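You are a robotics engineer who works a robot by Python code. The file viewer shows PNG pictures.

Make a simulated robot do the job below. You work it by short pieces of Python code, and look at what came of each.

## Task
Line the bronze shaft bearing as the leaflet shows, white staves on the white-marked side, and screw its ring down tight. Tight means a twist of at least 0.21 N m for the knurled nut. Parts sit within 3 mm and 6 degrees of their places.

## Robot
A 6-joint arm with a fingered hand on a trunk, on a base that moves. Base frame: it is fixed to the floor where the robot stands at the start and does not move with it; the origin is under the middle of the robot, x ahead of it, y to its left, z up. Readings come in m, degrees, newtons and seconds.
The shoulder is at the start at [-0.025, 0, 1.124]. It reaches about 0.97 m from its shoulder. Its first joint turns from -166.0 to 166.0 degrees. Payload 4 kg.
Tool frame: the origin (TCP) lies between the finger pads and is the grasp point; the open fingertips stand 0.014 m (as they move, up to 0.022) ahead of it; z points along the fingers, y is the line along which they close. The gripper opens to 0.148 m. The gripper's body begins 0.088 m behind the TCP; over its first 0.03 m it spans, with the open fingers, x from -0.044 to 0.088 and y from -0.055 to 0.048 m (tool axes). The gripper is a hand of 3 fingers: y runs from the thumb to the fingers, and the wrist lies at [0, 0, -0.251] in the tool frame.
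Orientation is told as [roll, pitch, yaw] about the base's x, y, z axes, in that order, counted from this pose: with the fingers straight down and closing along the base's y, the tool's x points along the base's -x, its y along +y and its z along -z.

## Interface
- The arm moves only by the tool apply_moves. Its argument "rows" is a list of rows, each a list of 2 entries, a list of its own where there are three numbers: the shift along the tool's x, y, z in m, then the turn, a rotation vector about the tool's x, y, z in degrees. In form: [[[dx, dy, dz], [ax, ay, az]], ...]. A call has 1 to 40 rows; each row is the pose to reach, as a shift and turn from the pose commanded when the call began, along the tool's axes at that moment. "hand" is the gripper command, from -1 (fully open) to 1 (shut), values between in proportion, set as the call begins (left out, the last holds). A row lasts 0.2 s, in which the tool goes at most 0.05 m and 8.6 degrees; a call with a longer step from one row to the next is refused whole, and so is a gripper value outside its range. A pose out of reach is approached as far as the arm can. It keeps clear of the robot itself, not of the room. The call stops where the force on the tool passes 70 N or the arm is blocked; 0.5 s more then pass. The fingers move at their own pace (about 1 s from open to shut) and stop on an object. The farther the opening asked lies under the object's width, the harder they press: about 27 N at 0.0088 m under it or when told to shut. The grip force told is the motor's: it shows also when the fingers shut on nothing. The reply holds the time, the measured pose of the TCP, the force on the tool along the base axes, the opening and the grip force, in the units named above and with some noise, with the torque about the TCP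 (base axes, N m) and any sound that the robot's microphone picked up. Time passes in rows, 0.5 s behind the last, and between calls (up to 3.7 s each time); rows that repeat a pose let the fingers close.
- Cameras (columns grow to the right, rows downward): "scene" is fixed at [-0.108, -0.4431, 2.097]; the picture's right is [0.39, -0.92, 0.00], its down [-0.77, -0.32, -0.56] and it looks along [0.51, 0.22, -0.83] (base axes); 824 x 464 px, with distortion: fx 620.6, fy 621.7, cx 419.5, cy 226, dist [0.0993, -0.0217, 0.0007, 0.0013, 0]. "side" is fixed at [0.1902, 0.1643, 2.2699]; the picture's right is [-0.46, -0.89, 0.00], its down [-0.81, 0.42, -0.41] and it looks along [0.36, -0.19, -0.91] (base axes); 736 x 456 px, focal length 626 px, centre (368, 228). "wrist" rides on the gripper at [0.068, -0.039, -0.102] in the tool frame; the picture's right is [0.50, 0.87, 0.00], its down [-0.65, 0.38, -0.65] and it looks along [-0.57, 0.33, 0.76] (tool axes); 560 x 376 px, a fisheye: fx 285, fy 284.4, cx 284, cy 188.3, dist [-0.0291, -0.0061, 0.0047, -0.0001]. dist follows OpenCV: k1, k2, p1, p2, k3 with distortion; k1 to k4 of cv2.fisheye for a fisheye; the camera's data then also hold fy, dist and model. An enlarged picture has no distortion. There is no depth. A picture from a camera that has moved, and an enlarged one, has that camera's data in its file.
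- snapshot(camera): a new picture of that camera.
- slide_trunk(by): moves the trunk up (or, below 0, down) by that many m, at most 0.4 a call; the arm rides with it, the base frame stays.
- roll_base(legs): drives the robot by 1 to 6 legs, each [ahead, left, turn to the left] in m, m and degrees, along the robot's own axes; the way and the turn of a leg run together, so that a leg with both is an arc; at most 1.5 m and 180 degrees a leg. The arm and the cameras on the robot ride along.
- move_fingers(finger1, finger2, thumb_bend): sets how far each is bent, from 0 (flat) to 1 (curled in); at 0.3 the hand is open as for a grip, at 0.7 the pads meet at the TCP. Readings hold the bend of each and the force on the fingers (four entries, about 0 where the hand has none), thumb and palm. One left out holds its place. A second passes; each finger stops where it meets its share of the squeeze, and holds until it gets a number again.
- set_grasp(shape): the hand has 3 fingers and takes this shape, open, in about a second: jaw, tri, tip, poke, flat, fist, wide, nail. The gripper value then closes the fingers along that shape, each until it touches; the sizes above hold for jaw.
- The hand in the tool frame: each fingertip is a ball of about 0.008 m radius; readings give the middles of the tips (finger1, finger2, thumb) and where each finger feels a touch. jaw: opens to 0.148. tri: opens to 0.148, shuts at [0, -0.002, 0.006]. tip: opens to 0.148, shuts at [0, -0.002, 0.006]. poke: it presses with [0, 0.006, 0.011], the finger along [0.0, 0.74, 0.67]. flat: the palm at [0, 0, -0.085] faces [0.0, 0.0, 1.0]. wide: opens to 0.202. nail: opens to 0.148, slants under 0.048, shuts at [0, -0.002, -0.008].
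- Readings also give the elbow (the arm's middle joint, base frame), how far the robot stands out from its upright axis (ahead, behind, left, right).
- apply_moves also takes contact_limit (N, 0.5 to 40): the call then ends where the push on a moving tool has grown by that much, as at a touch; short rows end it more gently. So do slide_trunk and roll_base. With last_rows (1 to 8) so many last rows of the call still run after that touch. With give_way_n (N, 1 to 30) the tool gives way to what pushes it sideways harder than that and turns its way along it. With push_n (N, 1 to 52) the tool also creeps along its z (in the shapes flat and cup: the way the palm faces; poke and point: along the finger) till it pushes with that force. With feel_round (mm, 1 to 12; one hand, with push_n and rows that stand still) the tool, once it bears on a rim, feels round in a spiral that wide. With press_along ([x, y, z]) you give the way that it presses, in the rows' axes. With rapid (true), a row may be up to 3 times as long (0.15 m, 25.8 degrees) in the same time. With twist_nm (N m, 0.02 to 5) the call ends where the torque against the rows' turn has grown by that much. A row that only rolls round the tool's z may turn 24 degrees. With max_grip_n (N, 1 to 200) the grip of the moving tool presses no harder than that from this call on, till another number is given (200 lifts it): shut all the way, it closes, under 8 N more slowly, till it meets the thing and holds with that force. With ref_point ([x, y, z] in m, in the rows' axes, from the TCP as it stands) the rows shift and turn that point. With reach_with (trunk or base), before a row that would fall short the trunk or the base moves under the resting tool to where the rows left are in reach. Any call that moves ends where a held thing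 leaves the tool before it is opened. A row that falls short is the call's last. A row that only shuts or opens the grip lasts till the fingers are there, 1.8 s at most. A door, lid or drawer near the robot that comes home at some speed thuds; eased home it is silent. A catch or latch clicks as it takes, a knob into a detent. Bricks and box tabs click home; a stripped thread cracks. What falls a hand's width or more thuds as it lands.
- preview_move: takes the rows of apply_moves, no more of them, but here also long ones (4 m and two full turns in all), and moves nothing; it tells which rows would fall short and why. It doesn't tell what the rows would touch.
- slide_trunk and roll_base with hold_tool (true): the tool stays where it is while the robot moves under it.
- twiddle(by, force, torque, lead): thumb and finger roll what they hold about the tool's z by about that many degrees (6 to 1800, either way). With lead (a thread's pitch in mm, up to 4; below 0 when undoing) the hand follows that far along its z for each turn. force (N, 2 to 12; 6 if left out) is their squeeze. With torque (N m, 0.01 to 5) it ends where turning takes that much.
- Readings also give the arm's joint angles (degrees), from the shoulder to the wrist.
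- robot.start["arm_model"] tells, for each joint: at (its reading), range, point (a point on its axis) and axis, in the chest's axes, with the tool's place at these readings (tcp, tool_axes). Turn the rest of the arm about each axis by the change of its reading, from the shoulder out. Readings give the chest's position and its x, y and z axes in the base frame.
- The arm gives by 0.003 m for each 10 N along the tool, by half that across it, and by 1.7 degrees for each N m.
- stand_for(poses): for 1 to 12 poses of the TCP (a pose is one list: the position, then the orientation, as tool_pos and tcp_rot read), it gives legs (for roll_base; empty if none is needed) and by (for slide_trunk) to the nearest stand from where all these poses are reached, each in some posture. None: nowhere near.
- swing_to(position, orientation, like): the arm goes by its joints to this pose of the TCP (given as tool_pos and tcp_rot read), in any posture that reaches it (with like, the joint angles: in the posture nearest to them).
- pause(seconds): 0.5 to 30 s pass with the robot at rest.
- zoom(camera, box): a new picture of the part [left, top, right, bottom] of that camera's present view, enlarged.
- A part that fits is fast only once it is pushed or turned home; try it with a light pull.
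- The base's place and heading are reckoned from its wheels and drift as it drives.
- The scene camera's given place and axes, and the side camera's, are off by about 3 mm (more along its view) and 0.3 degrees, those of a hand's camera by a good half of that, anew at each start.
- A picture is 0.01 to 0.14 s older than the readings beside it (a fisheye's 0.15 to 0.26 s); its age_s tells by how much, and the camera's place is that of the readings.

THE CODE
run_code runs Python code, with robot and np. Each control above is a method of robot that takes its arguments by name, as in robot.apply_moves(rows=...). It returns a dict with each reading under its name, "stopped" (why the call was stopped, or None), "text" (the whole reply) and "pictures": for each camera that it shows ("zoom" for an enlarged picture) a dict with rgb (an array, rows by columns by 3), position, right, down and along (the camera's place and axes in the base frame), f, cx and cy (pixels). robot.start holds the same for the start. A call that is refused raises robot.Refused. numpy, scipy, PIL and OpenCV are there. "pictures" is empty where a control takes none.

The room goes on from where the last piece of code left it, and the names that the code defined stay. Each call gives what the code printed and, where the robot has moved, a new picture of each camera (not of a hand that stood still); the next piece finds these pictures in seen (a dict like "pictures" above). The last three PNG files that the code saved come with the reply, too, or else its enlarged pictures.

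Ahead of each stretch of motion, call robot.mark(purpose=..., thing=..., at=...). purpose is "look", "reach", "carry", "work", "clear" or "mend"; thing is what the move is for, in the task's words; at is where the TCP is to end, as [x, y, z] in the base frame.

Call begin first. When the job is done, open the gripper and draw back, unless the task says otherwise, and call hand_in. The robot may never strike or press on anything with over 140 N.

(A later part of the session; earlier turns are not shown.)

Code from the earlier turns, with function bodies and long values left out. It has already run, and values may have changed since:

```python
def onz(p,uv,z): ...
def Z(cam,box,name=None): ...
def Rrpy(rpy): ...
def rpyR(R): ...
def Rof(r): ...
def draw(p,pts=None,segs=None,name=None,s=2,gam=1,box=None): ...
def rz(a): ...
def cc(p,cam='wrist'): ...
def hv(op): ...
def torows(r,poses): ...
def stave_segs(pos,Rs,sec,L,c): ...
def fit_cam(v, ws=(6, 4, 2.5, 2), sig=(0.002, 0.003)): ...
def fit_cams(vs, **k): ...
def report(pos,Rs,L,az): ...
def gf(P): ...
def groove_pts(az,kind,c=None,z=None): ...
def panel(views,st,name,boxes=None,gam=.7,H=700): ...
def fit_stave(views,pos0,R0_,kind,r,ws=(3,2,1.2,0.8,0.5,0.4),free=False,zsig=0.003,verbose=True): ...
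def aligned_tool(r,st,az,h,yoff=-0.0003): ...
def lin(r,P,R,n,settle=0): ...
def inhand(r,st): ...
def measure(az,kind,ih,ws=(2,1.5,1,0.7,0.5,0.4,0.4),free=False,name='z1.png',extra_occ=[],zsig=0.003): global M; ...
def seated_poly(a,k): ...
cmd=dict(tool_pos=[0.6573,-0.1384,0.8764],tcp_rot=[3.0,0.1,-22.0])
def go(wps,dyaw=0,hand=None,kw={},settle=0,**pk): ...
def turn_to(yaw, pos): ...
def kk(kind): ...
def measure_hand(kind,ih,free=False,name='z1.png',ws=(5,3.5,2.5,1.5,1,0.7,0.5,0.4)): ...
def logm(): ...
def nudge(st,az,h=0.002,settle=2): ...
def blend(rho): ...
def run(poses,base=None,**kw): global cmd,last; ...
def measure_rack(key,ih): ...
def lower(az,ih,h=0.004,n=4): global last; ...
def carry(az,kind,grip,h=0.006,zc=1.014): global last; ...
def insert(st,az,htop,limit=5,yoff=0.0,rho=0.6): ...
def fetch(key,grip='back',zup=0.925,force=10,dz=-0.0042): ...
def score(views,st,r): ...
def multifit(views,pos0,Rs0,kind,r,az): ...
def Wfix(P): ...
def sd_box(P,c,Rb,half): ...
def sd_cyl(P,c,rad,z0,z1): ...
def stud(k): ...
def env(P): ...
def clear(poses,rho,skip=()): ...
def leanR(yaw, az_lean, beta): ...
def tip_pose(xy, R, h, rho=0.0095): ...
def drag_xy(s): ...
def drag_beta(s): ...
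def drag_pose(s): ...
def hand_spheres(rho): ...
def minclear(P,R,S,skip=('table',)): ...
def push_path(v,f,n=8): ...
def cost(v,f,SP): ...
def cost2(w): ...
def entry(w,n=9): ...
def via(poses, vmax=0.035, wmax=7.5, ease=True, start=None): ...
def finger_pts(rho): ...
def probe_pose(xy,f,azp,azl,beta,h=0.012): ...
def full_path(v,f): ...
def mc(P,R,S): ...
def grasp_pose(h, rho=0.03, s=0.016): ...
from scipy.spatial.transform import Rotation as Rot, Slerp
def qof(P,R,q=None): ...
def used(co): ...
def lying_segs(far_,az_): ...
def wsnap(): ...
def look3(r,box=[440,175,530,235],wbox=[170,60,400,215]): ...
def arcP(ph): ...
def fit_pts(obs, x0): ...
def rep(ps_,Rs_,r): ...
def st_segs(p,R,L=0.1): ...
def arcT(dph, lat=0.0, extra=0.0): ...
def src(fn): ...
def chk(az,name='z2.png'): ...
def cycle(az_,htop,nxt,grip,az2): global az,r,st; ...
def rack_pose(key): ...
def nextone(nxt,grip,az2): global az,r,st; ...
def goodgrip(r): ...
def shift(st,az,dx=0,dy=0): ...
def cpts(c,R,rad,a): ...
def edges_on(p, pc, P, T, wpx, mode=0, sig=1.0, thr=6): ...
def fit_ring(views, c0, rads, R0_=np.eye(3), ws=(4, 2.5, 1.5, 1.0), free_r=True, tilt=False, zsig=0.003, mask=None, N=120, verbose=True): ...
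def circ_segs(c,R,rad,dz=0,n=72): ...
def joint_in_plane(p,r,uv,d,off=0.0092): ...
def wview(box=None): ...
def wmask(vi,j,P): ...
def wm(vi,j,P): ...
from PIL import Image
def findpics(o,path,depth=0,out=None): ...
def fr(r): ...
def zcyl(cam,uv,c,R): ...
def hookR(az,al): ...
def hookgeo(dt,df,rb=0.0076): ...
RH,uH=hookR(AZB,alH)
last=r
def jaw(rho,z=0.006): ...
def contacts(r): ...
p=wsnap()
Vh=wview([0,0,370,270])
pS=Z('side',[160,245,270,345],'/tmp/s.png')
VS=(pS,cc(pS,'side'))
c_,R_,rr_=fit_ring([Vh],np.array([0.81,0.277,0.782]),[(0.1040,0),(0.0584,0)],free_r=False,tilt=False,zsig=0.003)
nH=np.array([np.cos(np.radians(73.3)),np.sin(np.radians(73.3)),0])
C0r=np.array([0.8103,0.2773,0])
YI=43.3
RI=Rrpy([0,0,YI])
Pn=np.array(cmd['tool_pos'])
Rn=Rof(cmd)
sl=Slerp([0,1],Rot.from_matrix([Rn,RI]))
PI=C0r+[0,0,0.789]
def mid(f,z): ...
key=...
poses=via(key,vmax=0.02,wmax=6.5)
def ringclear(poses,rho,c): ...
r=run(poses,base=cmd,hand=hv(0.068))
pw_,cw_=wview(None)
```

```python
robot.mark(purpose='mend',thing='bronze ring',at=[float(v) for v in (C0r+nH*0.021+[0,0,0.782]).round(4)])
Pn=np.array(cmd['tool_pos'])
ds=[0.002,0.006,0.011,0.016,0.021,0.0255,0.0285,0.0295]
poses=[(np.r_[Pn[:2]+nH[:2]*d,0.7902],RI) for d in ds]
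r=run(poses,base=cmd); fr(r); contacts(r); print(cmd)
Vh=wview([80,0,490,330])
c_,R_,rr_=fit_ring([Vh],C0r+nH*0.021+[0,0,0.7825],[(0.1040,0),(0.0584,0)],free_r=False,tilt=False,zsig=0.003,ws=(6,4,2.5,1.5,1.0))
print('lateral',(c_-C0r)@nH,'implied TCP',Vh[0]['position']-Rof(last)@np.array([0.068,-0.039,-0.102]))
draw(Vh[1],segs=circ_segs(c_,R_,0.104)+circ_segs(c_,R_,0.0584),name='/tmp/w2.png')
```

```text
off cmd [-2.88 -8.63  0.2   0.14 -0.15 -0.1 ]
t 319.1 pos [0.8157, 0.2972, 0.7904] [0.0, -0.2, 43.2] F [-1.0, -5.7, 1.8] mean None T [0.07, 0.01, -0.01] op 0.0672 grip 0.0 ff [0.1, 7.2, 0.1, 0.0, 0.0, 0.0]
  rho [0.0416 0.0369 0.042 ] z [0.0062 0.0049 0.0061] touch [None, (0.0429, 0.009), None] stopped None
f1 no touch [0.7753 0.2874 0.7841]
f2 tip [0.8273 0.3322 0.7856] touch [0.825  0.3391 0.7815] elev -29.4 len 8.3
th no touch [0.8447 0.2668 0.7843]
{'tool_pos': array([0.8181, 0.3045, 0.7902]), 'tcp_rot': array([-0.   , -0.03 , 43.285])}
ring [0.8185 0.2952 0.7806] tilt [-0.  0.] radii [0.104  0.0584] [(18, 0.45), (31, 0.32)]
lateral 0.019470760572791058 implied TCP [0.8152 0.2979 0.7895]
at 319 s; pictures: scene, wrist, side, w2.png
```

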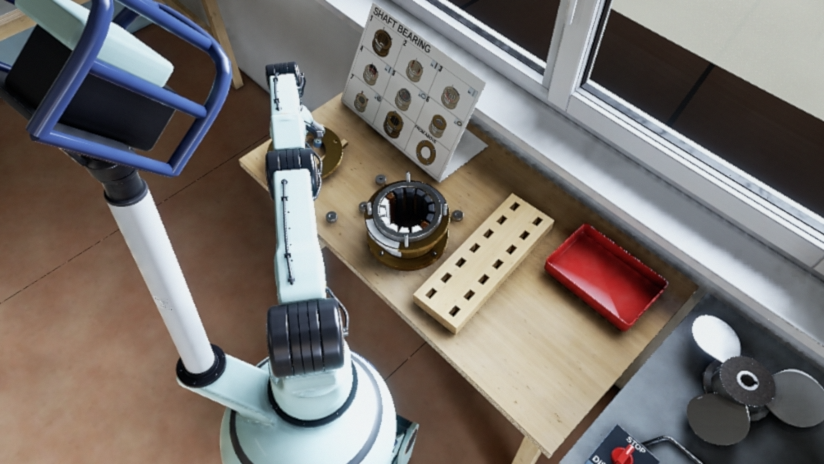

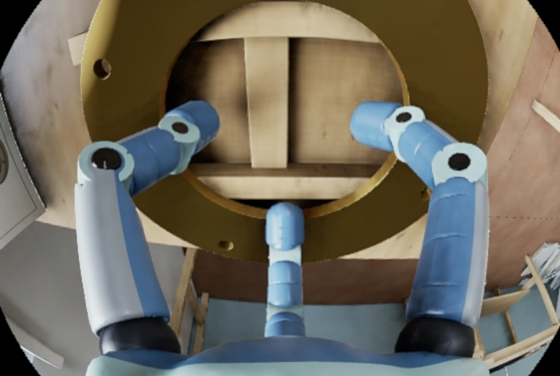

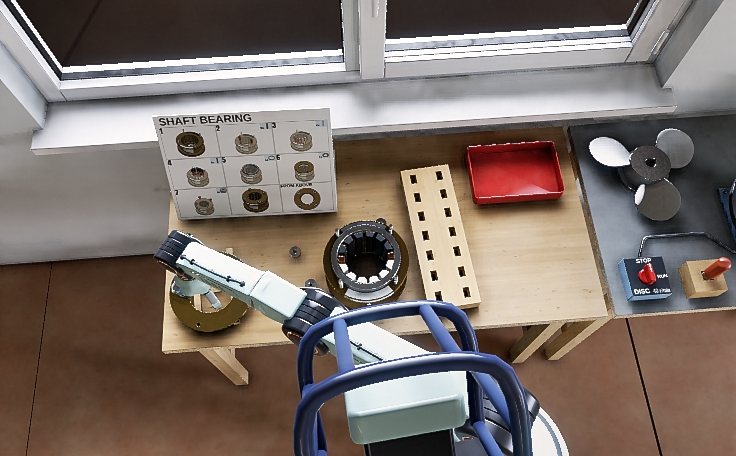

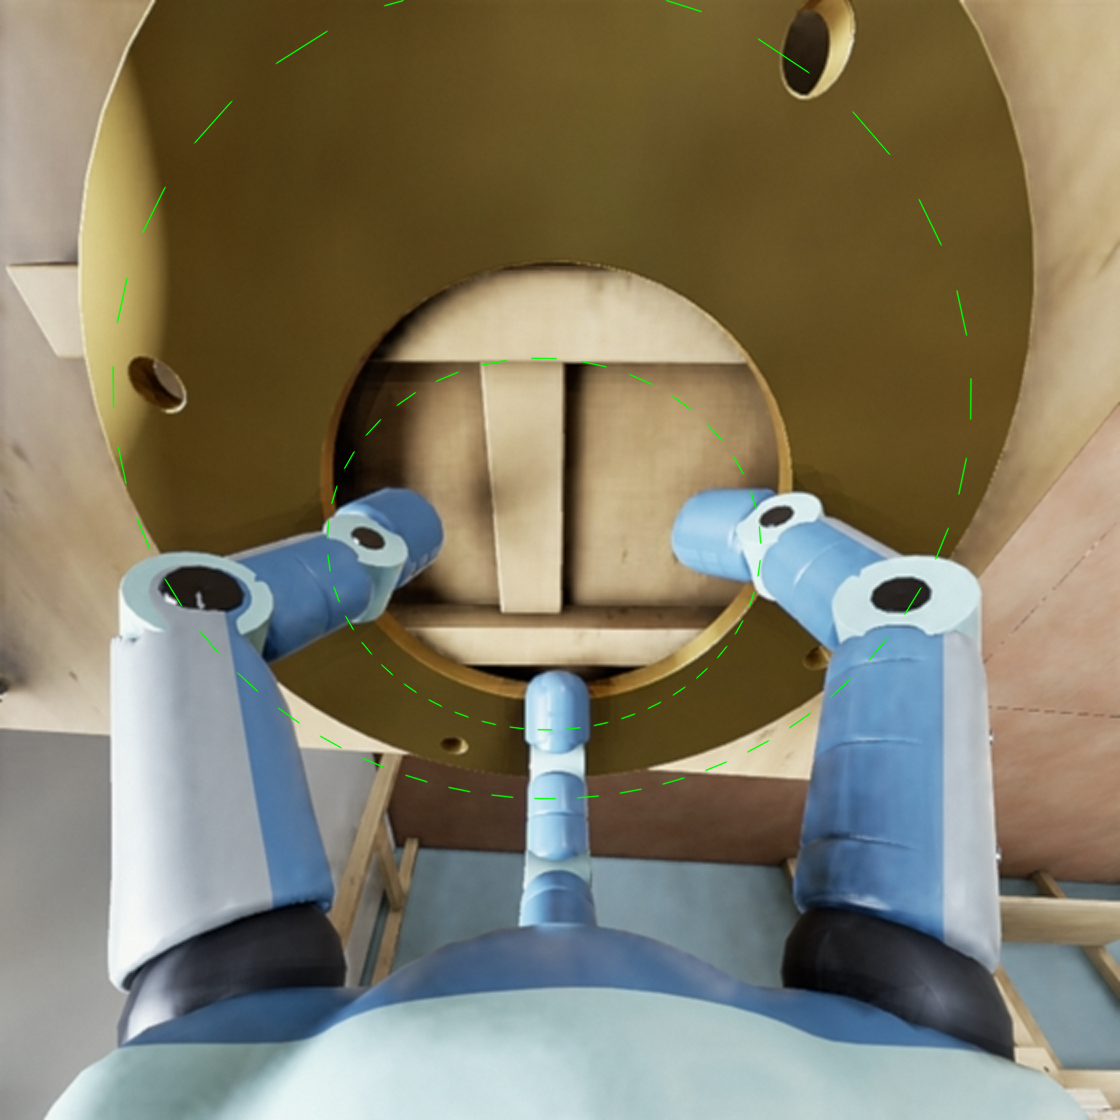

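```python
c_,R_,rr_=fit_ring([Vh],C0r+nH*0.005+[0,0,0.7825],[(0.1040,0),(0.0584,0)],free_r=False,tilt=False,zsig=0.003,ws=(6,4,2.5,1.5,1.0))
iT=Vh[0]['position']-Rof(last)@np.array([0.068,-0.039,-0.102])
print('lateral',(c_-C0r)@nH,'along',(c_-C0r)@uH,'ring-TCP',(c_-iT)@nH,(c_-iT)@uH,(c_-iT)[2])
draw(Vh[1],segs=circ_segs(c_,R_,0.104)+circ_segs(c_,R_,0.0584),name='/tmp/w2.png')
for uv in ((400/2,361/2),(720/2,361/2),(450/2,664/2),(640/2,664/2),(420/2,627/2)):
    print('bar edge lateral',((onz(Vh[1],uv,c_[2]-0.008)-c_)@nH).round(4))
```

```text
ring [0.8113 0.2815 0.7802] tilt [-0. -0.] radii [0.104  0.0584] [(79, 0.14), (88, 0.13)]
lateral 0.004278253135641175 along 0.00022221866472379474 ring-TCP -0.01689156820532011 -0.0009800882837738654 -0.009291029524861272
bar edge lateral -0.0412
bar edge lateral -0.0411
bar edge lateral 0.0489
bar edge lateral 0.0488
bar edge lateral 0.0327
at 319 s; pictures: w2.png
```

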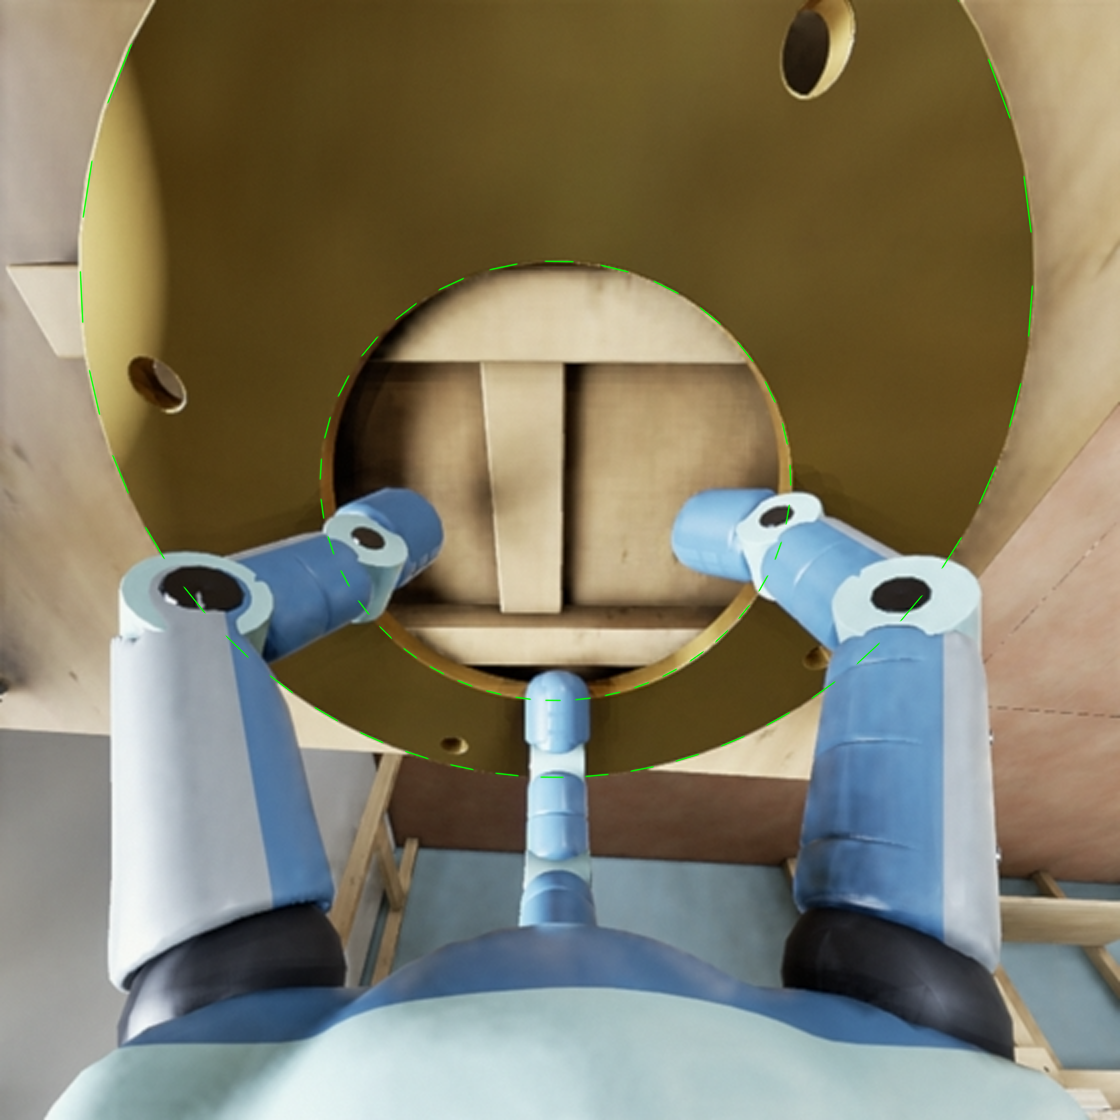

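```python
def run0(poses,**kw):
    """as run, but keeps the commanded pose as it is (under load the measured one lags)"""
    global cmd
    r=run(poses,base=cmd,**kw)
    if not r['stopped'] and 'push_n' not in kw and 'give_way_n' not in kw:
        cmd=dict(tool_pos=np.array(poses[-1][0],float),tcp_rot=np.array(rpyR(poses[-1][1])))
    return r
cmd=dict(tool_pos=np.array(poses[-1][0]),tcp_rot=np.array([0,0,YI]))
Pn=np.array(cmd['tool_pos'])
C1r=C0r+nH*0.0207
fw=[(np.r_[Pn[:2]+nH[:2]*d,z_],RI) for d,z_ in ((0.003,0.7895),(0.007,0.789),(0.011,0.7888),(0.0145,0.7888),(0.0165,0.7888),(0.0167,0.7888))]
Pe=fw[-1][0]
bk=[(np.r_[Pe[:2]+(C1r[:2]-Pe[:2])*f,z_],RI) for f,z_ in ((0.2,0.7888),(0.55,0.7888),(0.85,0.789),(1,0.789))]
pv=robot.preview_move(rows=torows(cmd,fw+bk+[(C1r+[0,0,0.781],RI)])); print(pv['text'])
print(qof(*fw[-1]))
if 'every row' in pv['text']:
    r=run0(fw+bk); fr(r); contacts(r)
    Vh=wview([80,0,490,330])
    c_,R_,rr_=fit_ring([Vh],C1r+[0,0,0.7815],[(0.1040,0),(0.0584,0)],free_r=False,tilt=False,zsig=0.003,ws=(8,6,4,2.5,1.5,1.0))
    iT=Vh[0]['position']-Rof(last)@np.array([0.068,-0.039,-0.102])
    print('lateral',(c_-C0r)@nH,'along',(c_-C0r)@uH,'ring-TCP',(c_-iT)@nH,(c_-iT)@uH,(c_-iT)[2])
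    draw(Vh[1],segs=circ_segs(c_,R_,0.104)+circ_segs(c_,R_,0.0584),name='/tmp/w2.png')
```

```text
would fall short: row 2, 3, 4, 5, 6, 7 (row 2: the arm is stretched; short by 0.006 m and 0.0 degrees; another posture of the arm reaches the last pose; with reach_with the robot looks for a place from which the rows are in reach)
fingertips at the last pose, as now bent (base frame): [[0.771, 0.281, 0.774], [0.825, 0.336, 0.773], [0.84, 0.26, 0.774]]
(array([-35.1637,  84.72  ,   0.    ,  12.0796,  -4.5647,  72.8265, -97.7057]), np.float64(0.002923253667349815))
at 320 s; pictures: scene, wrist, side
```

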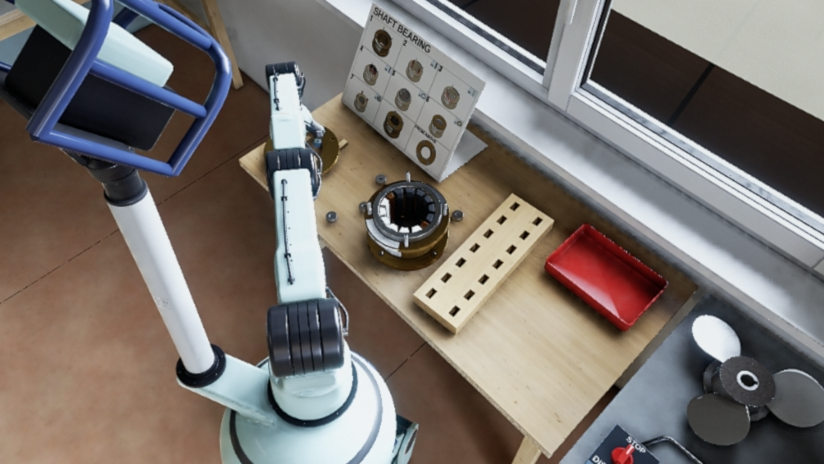

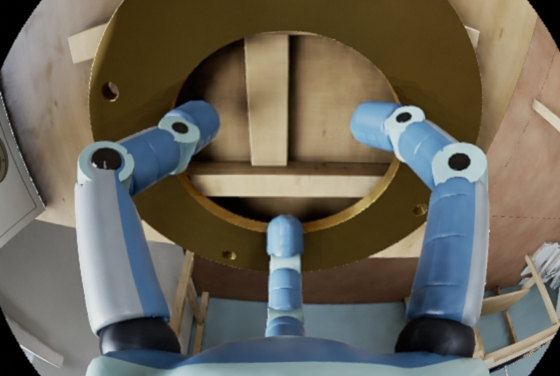

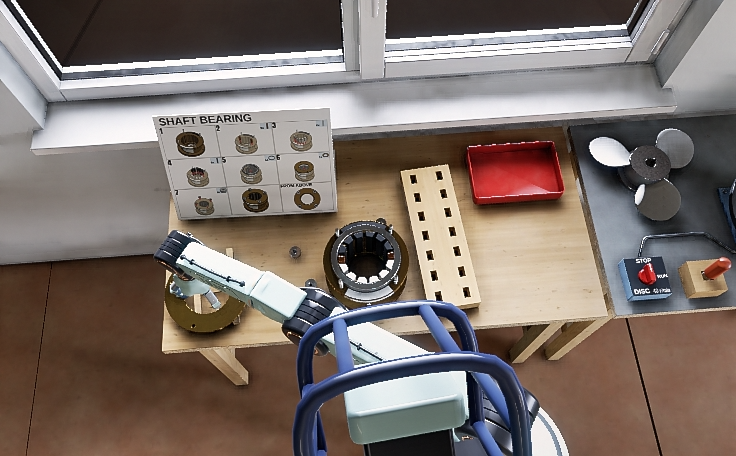

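```python
Vh=wview([80,0,490,330])
c_,R_,rr_=fit_ring([Vh],C0r+nH*0.022+[0,0,0.7815],[(0.1040,0),(0.0584,0)],free_r=False,tilt=False,zsig=0.003,ws=(8,6,4,2.5,1.5,1.0))
iT=Vh[0]['position']-RI@np.array([0.068,-0.039,-0.102])
print('iT',iT,'cmd',cmd)
print('lateral',(c_-C0r)@nH,'along',(c_-C0r)@uH,'ring-TCP',(c_-iT)@nH,(c_-iT)@uH,(c_-iT)[2])
draw(Vh[1],segs=circ_segs(c_,R_,0.104)+circ_segs(c_,R_,0.0584),name='/tmp/w2.png')
pS=Z('side',[155,240,265,345],'/tmp/s.png'); VS=(pS,cc(pS,'side'))
cS,_,_=fit_ring([VS],c_*[1,1,0]+[0,0.001,0.781],[(0.1040,0),(0.0584,0)],free_r=False,tilt=False,zsig=1e-6)
print((cS-C0r)@nH,(cS-C0r)@uH)
```

```text
ring [0.8147 0.2945 0.7811] tilt [-0. -0.] radii [0.104  0.0584] [(85, 0.13), (92, 0.15)]
iT [0.8148 0.2975 0.7904] cmd {'tool_pos': array([0.8186, 0.3058, 0.7902]), 'tcp_rot': array([ 0. ,  0. , 43.3])}
lateral 0.017790846660901007 along 0.0007143775131598475 ring-TCP -0.002880246617652821 -0.0007456261528537416 -0.009281614478386047
ring [0.8152 0.2977 0.781 ] tilt [-0.  0.] radii [0.104  0.0584] [(67, 0.16), (76, 0.01)]
0.020891317270593655 0.001197787696403205
at 320 s; pictures: w2.png, s.png
```

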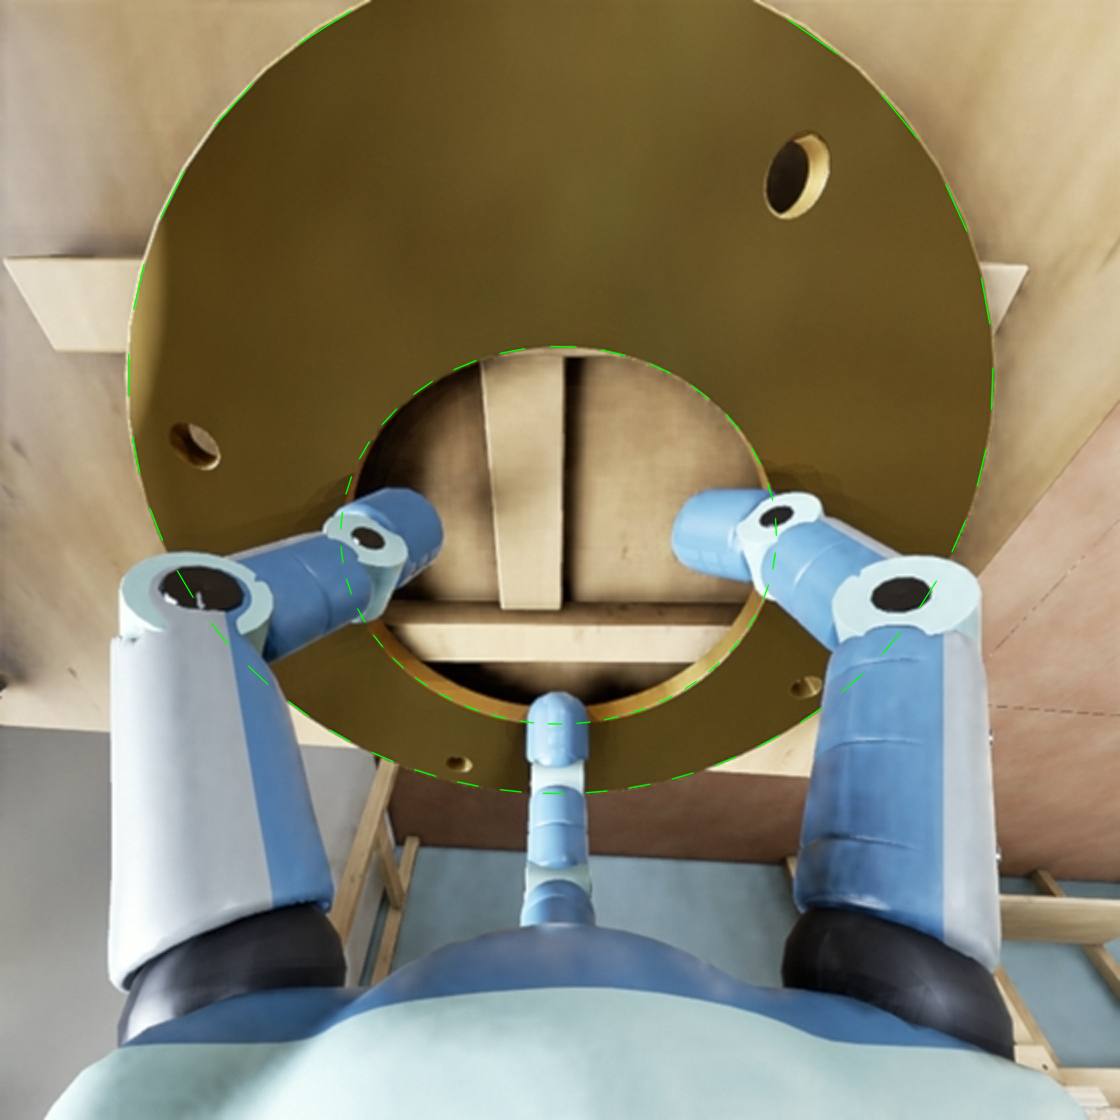

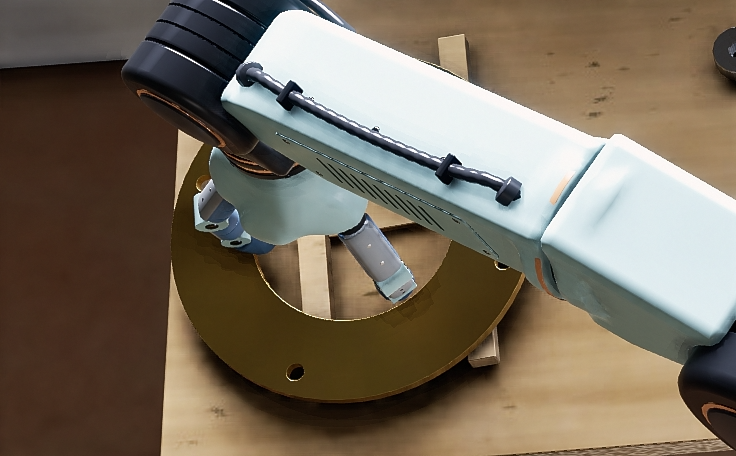

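```python
cmd=dict(tool_pos=np.array([0.8152,0.2977,0.7901]),tcp_rot=np.array([0,0,YI]))
for uv in ((450/2,661/2),(660/2,661/2),(420/2,624/2),(50/2,257/2),(1010/2,264/2)):
    print('bar edge lateral',((onz(Vh[1],uv,c_[2]-0.008)-c_)@nH).round(4))
for uv in ((797/2,175/2),(195/2,446/2),(459/2,764/2),(805/2,687/2)):
    h=onz(Vh[1],uv,c_[2])-c_; print('hole',np.hypot(h[0],h[1]).round(4),(np.degrees(np.arctan2(h[1],h[0]))%90).round(2))
Cn=cmd['tool_pos']+nH*(-0.0027)+uH*(-0.0005)
for dz in (0,-0.008,-0.011):
    pv=robot.preview_move(rows=torows(cmd,[(Cn+[0,0,dz],RI)])); print(pv['text'])
print(qof(Cn+[0,0,-0.009],RI))
```

```text
bar edge lateral 0.0349
bar edge lateral 0.0346
bar edge lateral 0.0189
bar edge lateral -0.072
bar edge lateral -0.0708
hole 0.0916 47.88
hole 0.0912 47.99
hole 0.0916 48.29
hole 0.091 48.06
every row is in reach
fingertips at the last pose, as now bent (base frame): [[0.773, 0.287, 0.783], [0.827, 0.342, 0.783], [0.842, 0.266, 0.783]]
every row is in reach
fingertips at the last pose, as now bent (base frame): [[0.773, 0.287, 0.775], [0.827, 0.342, 0.775], [0.842, 0.266, 0.775]]
every row is in reach
fingertips at the last pose, as now bent (base frame): [[0.773, 0.287, 0.772], [0.827, 0.342, 0.772], [0.842, 0.266, 0.772]]
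(array([-33.7676,  83.5582,   0.    ,  15.5155,  -4.4152,  74.5739, -98.9549]), np.float64(1.2135388551844597e-12))
at 320 s; pictures: scene, wrist, side
```

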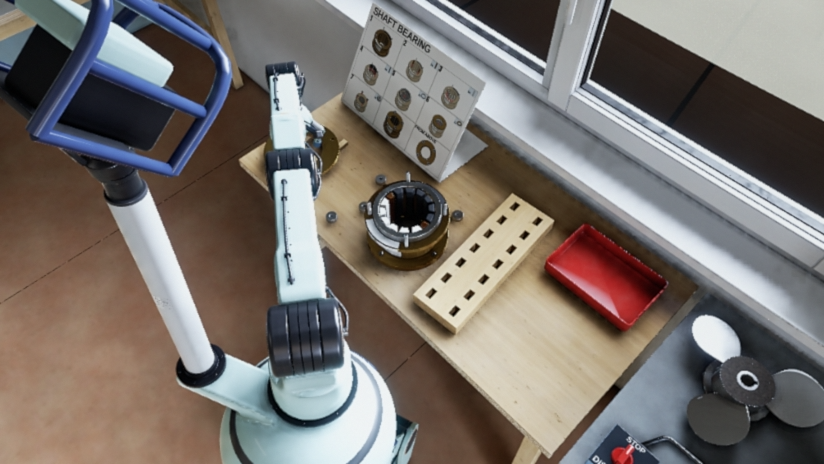

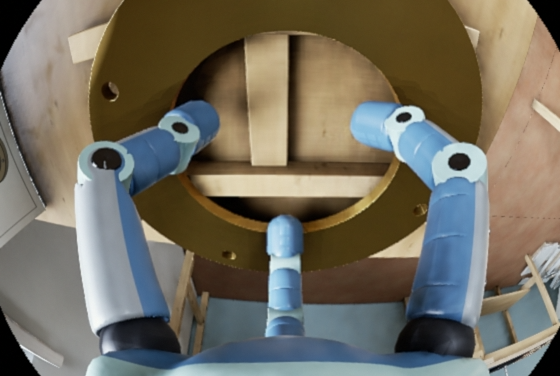

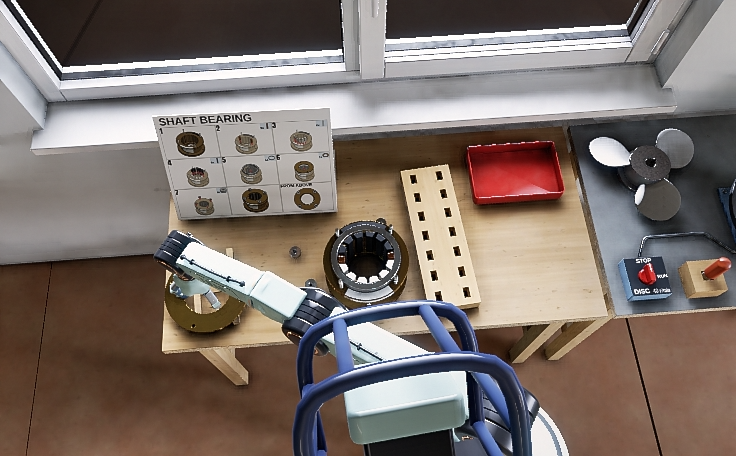

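```python
cmd=dict(tool_pos=np.array([0.8140,0.2990,0.7898]),tcp_rot=np.array([0,0,YI]))
Pn=np.array(cmd['tool_pos']); Pg=np.array([0.8146,0.2968,0.7803])
robot.mark(purpose='reach',thing='bronze ring',at=[float(v) for v in Pg])
poses=[(np.r_[Pn[:2]+(Pg[:2]-Pn[:2])*f,z_],RI) for f,z_ in ((0.6,0.7893),(1,0.7875),(1,0.785),(1,0.7825),(1,0.781),(1,0.7803))]
r=run0(poses,hand=hv(0.064),contact_limit=8); fr(r); contacts(r)
Vh=wview([80,0,490,330])
c_,R_,rr_=fit_ring([Vh],np.array([0.8147,0.2955,0.7815]),[(0.1040,0),(0.0584,0)],free_r=False,tilt=False,zsig=0.003,ws=(6,4,2.5,1.5,1.0))
iT=Vh[0]['position']-Rof(last)@np.array([0.068,-0.039,-0.102])
print('ring-TCP',(c_-iT)@nH,(c_-iT)@uH,(c_-iT)[2])
draw(Vh[1],segs=circ_segs(c_,R_,0.104)+circ_segs(c_,R_,0.0584),name='/tmp/w2.png')
```

```text
off cmd [-1.5   0.2   1.1   0.21 -0.08 -0.1 ]
t 321.8 pos [0.8131, 0.297, 0.7814] [0.1, -0.2, 43.2] F [0.3, -0.2, 0.6] mean None T [0.01, -0.01, 0.0] op 0.0639 grip 0.1 ff [0.0, 2.2, 0.0, 0.0, 0.0, 0.0]
  rho [0.0392 0.0411 0.039 ] z [0.0055 0.0056 0.0054] touch [None, (0.0458, 0.002), None] stopped None
f1 no touch [0.775  0.288  0.7758]
f2 tip [0.8252 0.3363 0.776 ] touch [0.8271 0.3406 0.7796] elev 37.4 len 6.0
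th no touch [0.84   0.2688 0.7759]
ring [0.8143 0.2943 0.7796] tilt [-0. -0.] radii [0.104  0.0584] [(74, 0.13), (92, 0.13)]
ring-TCP -0.0023606618417355367 -0.00022005034677205975 -0.0014706539108280126
at 322 s; pictures: scene, wrist, side, w2.png
```

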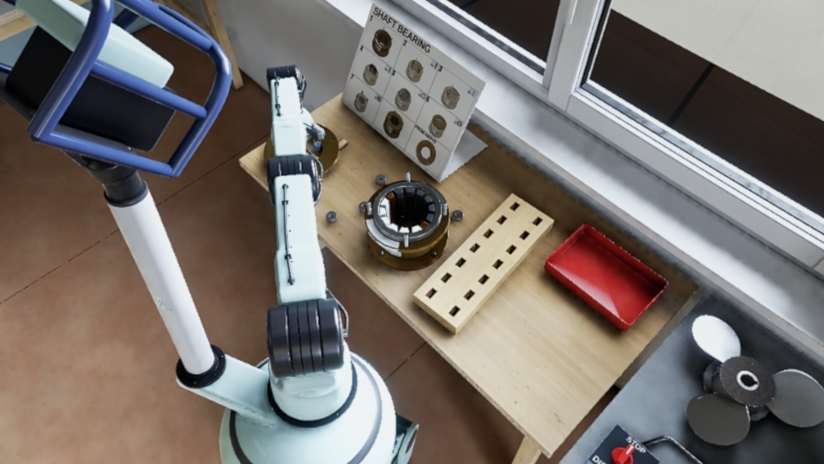

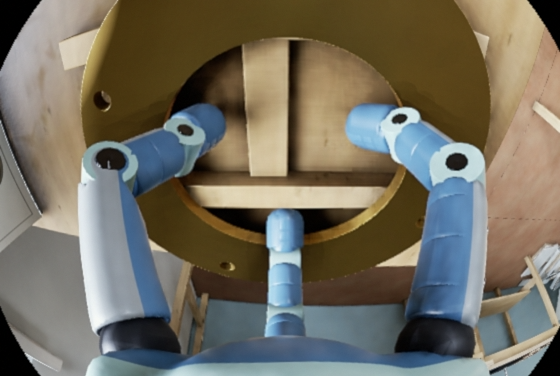

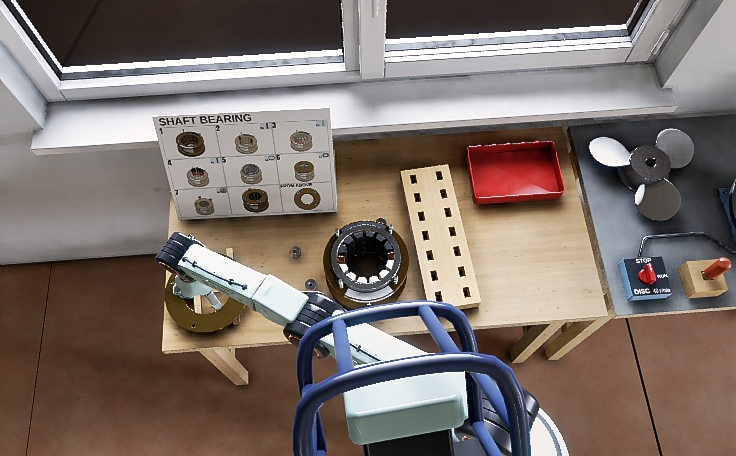

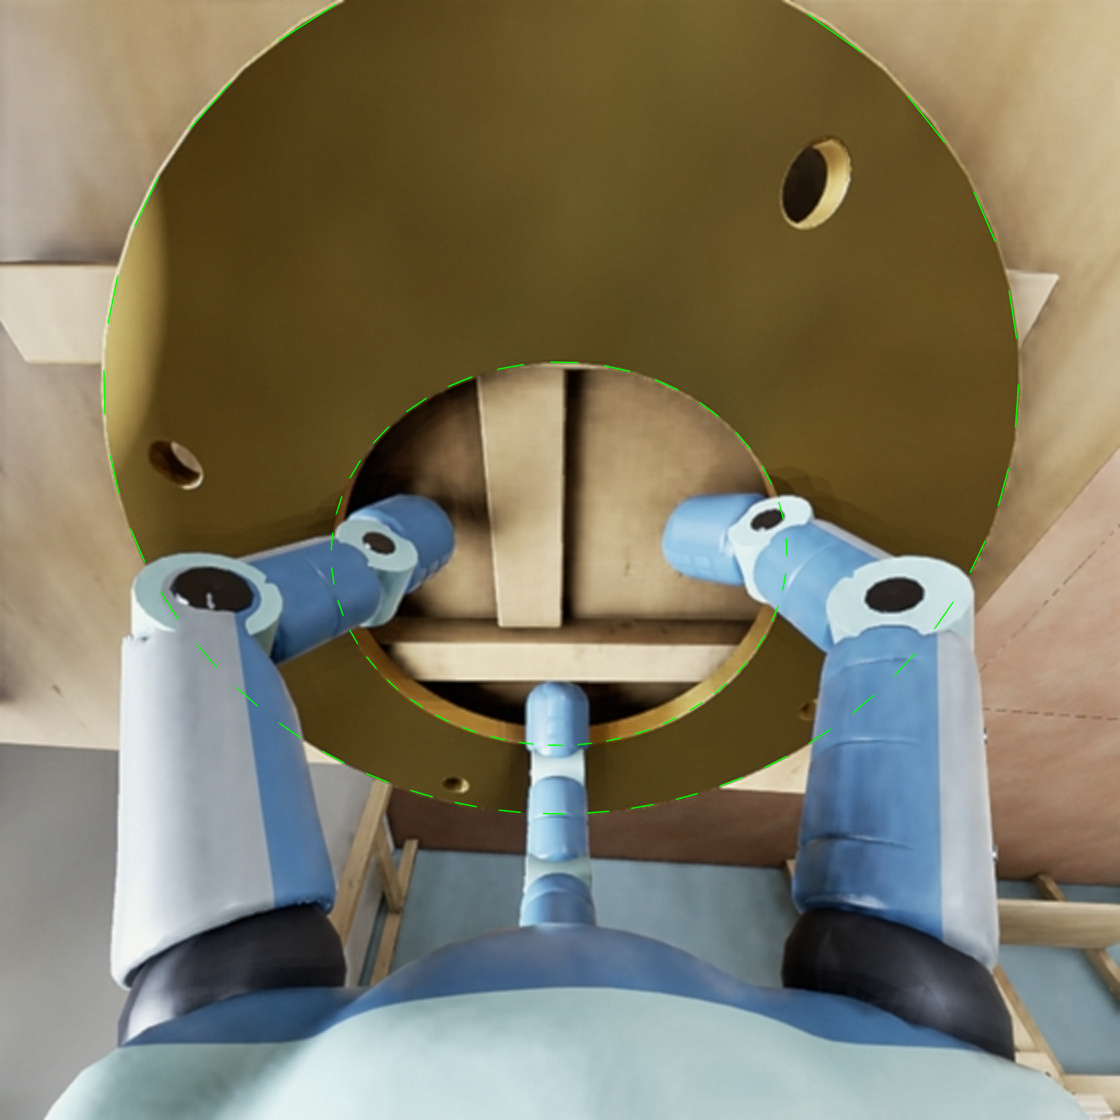

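```python
Pn=np.array(cmd['tool_pos'])
poses=[(Pn+[0,0,d]-nH*e,RI) for d,e in ((0.0002,0.0005),(0.0005,0.001),(0.0012,0.0015),(0.002,0.002),(0.003,0.002),(0.003,0.002),(0.003,0.002))]
r=run0(poses,hand=-1.0); fr(r); contacts(r)
pw_,cw_=wview(None); Image.fromarray(pw_['rgb']).resize((1120,752),Image.LANCZOS).save('/tmp/w.png')
def ringnow(c0,tilt=False):
    global Vh,c_,R_,iT
    Vh=wview([80,0,490,330])
    c_,R_,rr_=fit_ring([Vh],np.array(c0),[(0.1040,0),(0.0584,0)],free_r=False,tilt=tilt,zsig=0.005,ws=(6,4,2.5,1.5,1.0))
    iT=Vh[0]['position']-Rof(last)@np.array([0.068,-0.039,-0.102])
    print('ring-TCP (mm)',((c_-iT)*1000).round(1),'iT',iT.round(4))
    draw(Vh[1],segs=circ_segs(c_,R_,0.104)+circ_segs(c_,R_,0.0584),name='/tmp/w2.png')
ringnow([0.8143,0.2945,0.7805])
```

```text
off cmd [ 2.97  2.12  5.8   0.84 -0.17  0.1 ]
t 328.3 pos [0.817, 0.297, 0.7891] [0.5, -0.7, 43.4] F [3.5, 4.3, 8.0] mean [3.04, 3.95, 8.07] T [0.22, 0.21, 0.07] op 0.1317 grip 0.1 ff [42.8, 39.9, 0.0, 0.0, 40.8, 0.0]
  rho [0.0499 0.0484 0.049 ] z [0.0149 0.0151 0.0098] touch [(0.0578, 0.0055), (0.0571, 0.0072), (0.0568, 0.0056)] stopped None
f1 tip [0.7685 0.2857 0.7739] touch [0.761  0.2829 0.7832] elev 49.6 len 12.3
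f2 tip [0.8324 0.3431 0.7747] touch [0.8335 0.3517 0.7828] elev 42.7 len 11.8
th tip [0.8509 0.2618 0.7789] touch [0.8571 0.2568 0.783 ] elev 27.7 len 8.9
ring [0.8149 0.2955 0.7816] tilt [-0. -0.] radii [0.104  0.0584] [(75, 0.13), (89, 0.15)]
ring-TCP (mm) [-0.2 -1.7 -7.5] iT [0.8151 0.2973 0.7891]
at 329 s; pictures: scene, wrist, side, w.png, w2.png
```

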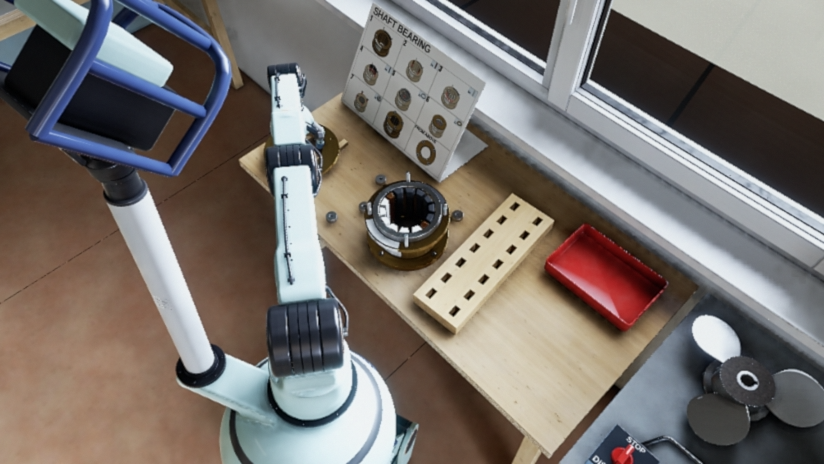

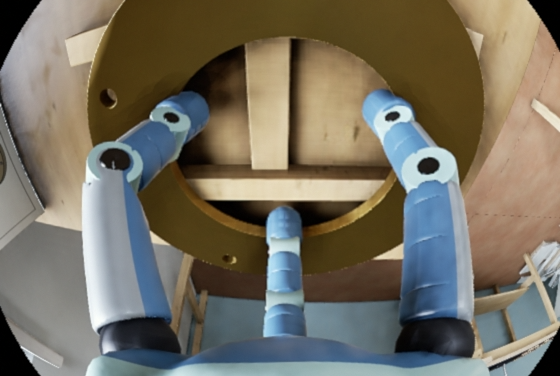

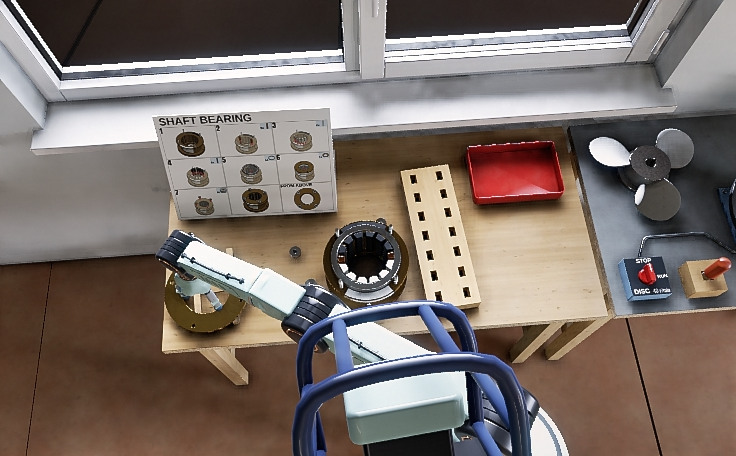

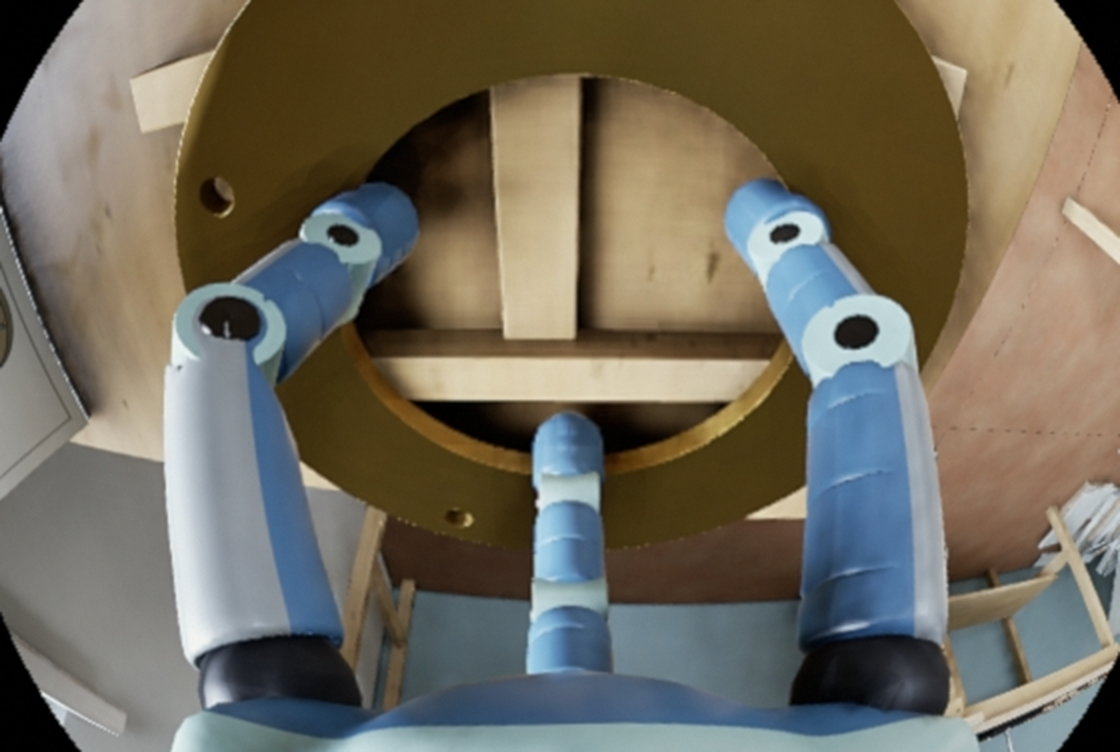

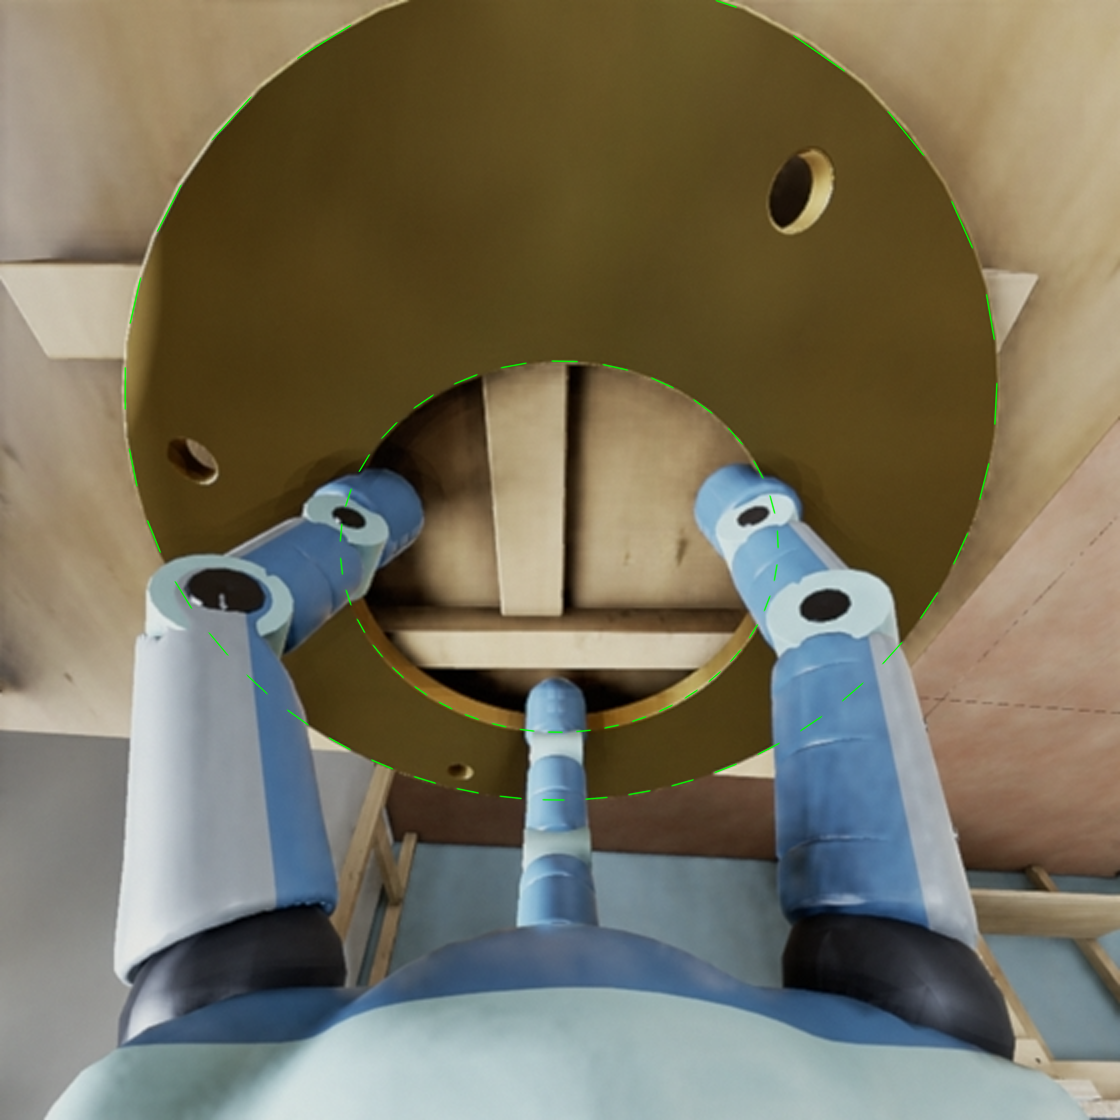

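```python
robot.mark(purpose='carry',thing='bronze ring',at=[0.681,-0.0814,0.895])
Pn=np.array(cmd['tool_pos'])
hs_=[0.002,0.006,0.011,0.016,0.020,0.023,0.024,0.024,0.024]
poses=[(Pn+[0,0,d]-nH*0.002*min(1,d/0.024),RI) for d in hs_]
r=run0(poses); fr(r); contacts(r)
ringnow([0.8143,0.2935,r['tool_pos'][2]-0.0075],tilt=True)
Z('scene',[285,105,365,195],'/tmp/c.png')
```

```text
off cmd [ 0.05  0.23 -6.1   0.13 -0.29 -0.  ]
t 331.1 pos [0.8135, 0.2932, 0.8012] [-0.1, -0.3, 43.3] F [-0.1, -1.0, -15.8] mean [0.15, 0.12, -15.32] T [0.0, -0.04, -0.01] op 0.1329 grip 0.2 ff [39.5, 38.2, 0.0, 0.0, 37.7, 0.0]
  rho [0.0499 0.0482 0.049 ] z [0.0149 0.0155 0.0098] touch [(0.0591, 0.007), (0.0567, 0.0081), (0.0566, 0.0102)] stopped None
f1 tip [0.765  0.2818 0.786 ] touch [0.756  0.2797 0.7939] elev 40.5 len 12.1
f2 tip [0.8266 0.3396 0.7859] touch [0.8273 0.3482 0.7933] elev 40.7 len 11.4
th tip [0.8474 0.2578 0.7915] touch [0.8548 0.2545 0.7911] elev -2.6 len 8.2
ring [0.8131 0.2928 0.7927] tilt [0.36 0.59] radii [0.104  0.0584] [(83, 0.12), (93, 0.14)]
ring-TCP (mm) [-1.3 -1.  -8.8] iT [0.8144 0.2938 0.8015]
at 332 s; pictures: scene, wrist, side, w2.png, c.png
```

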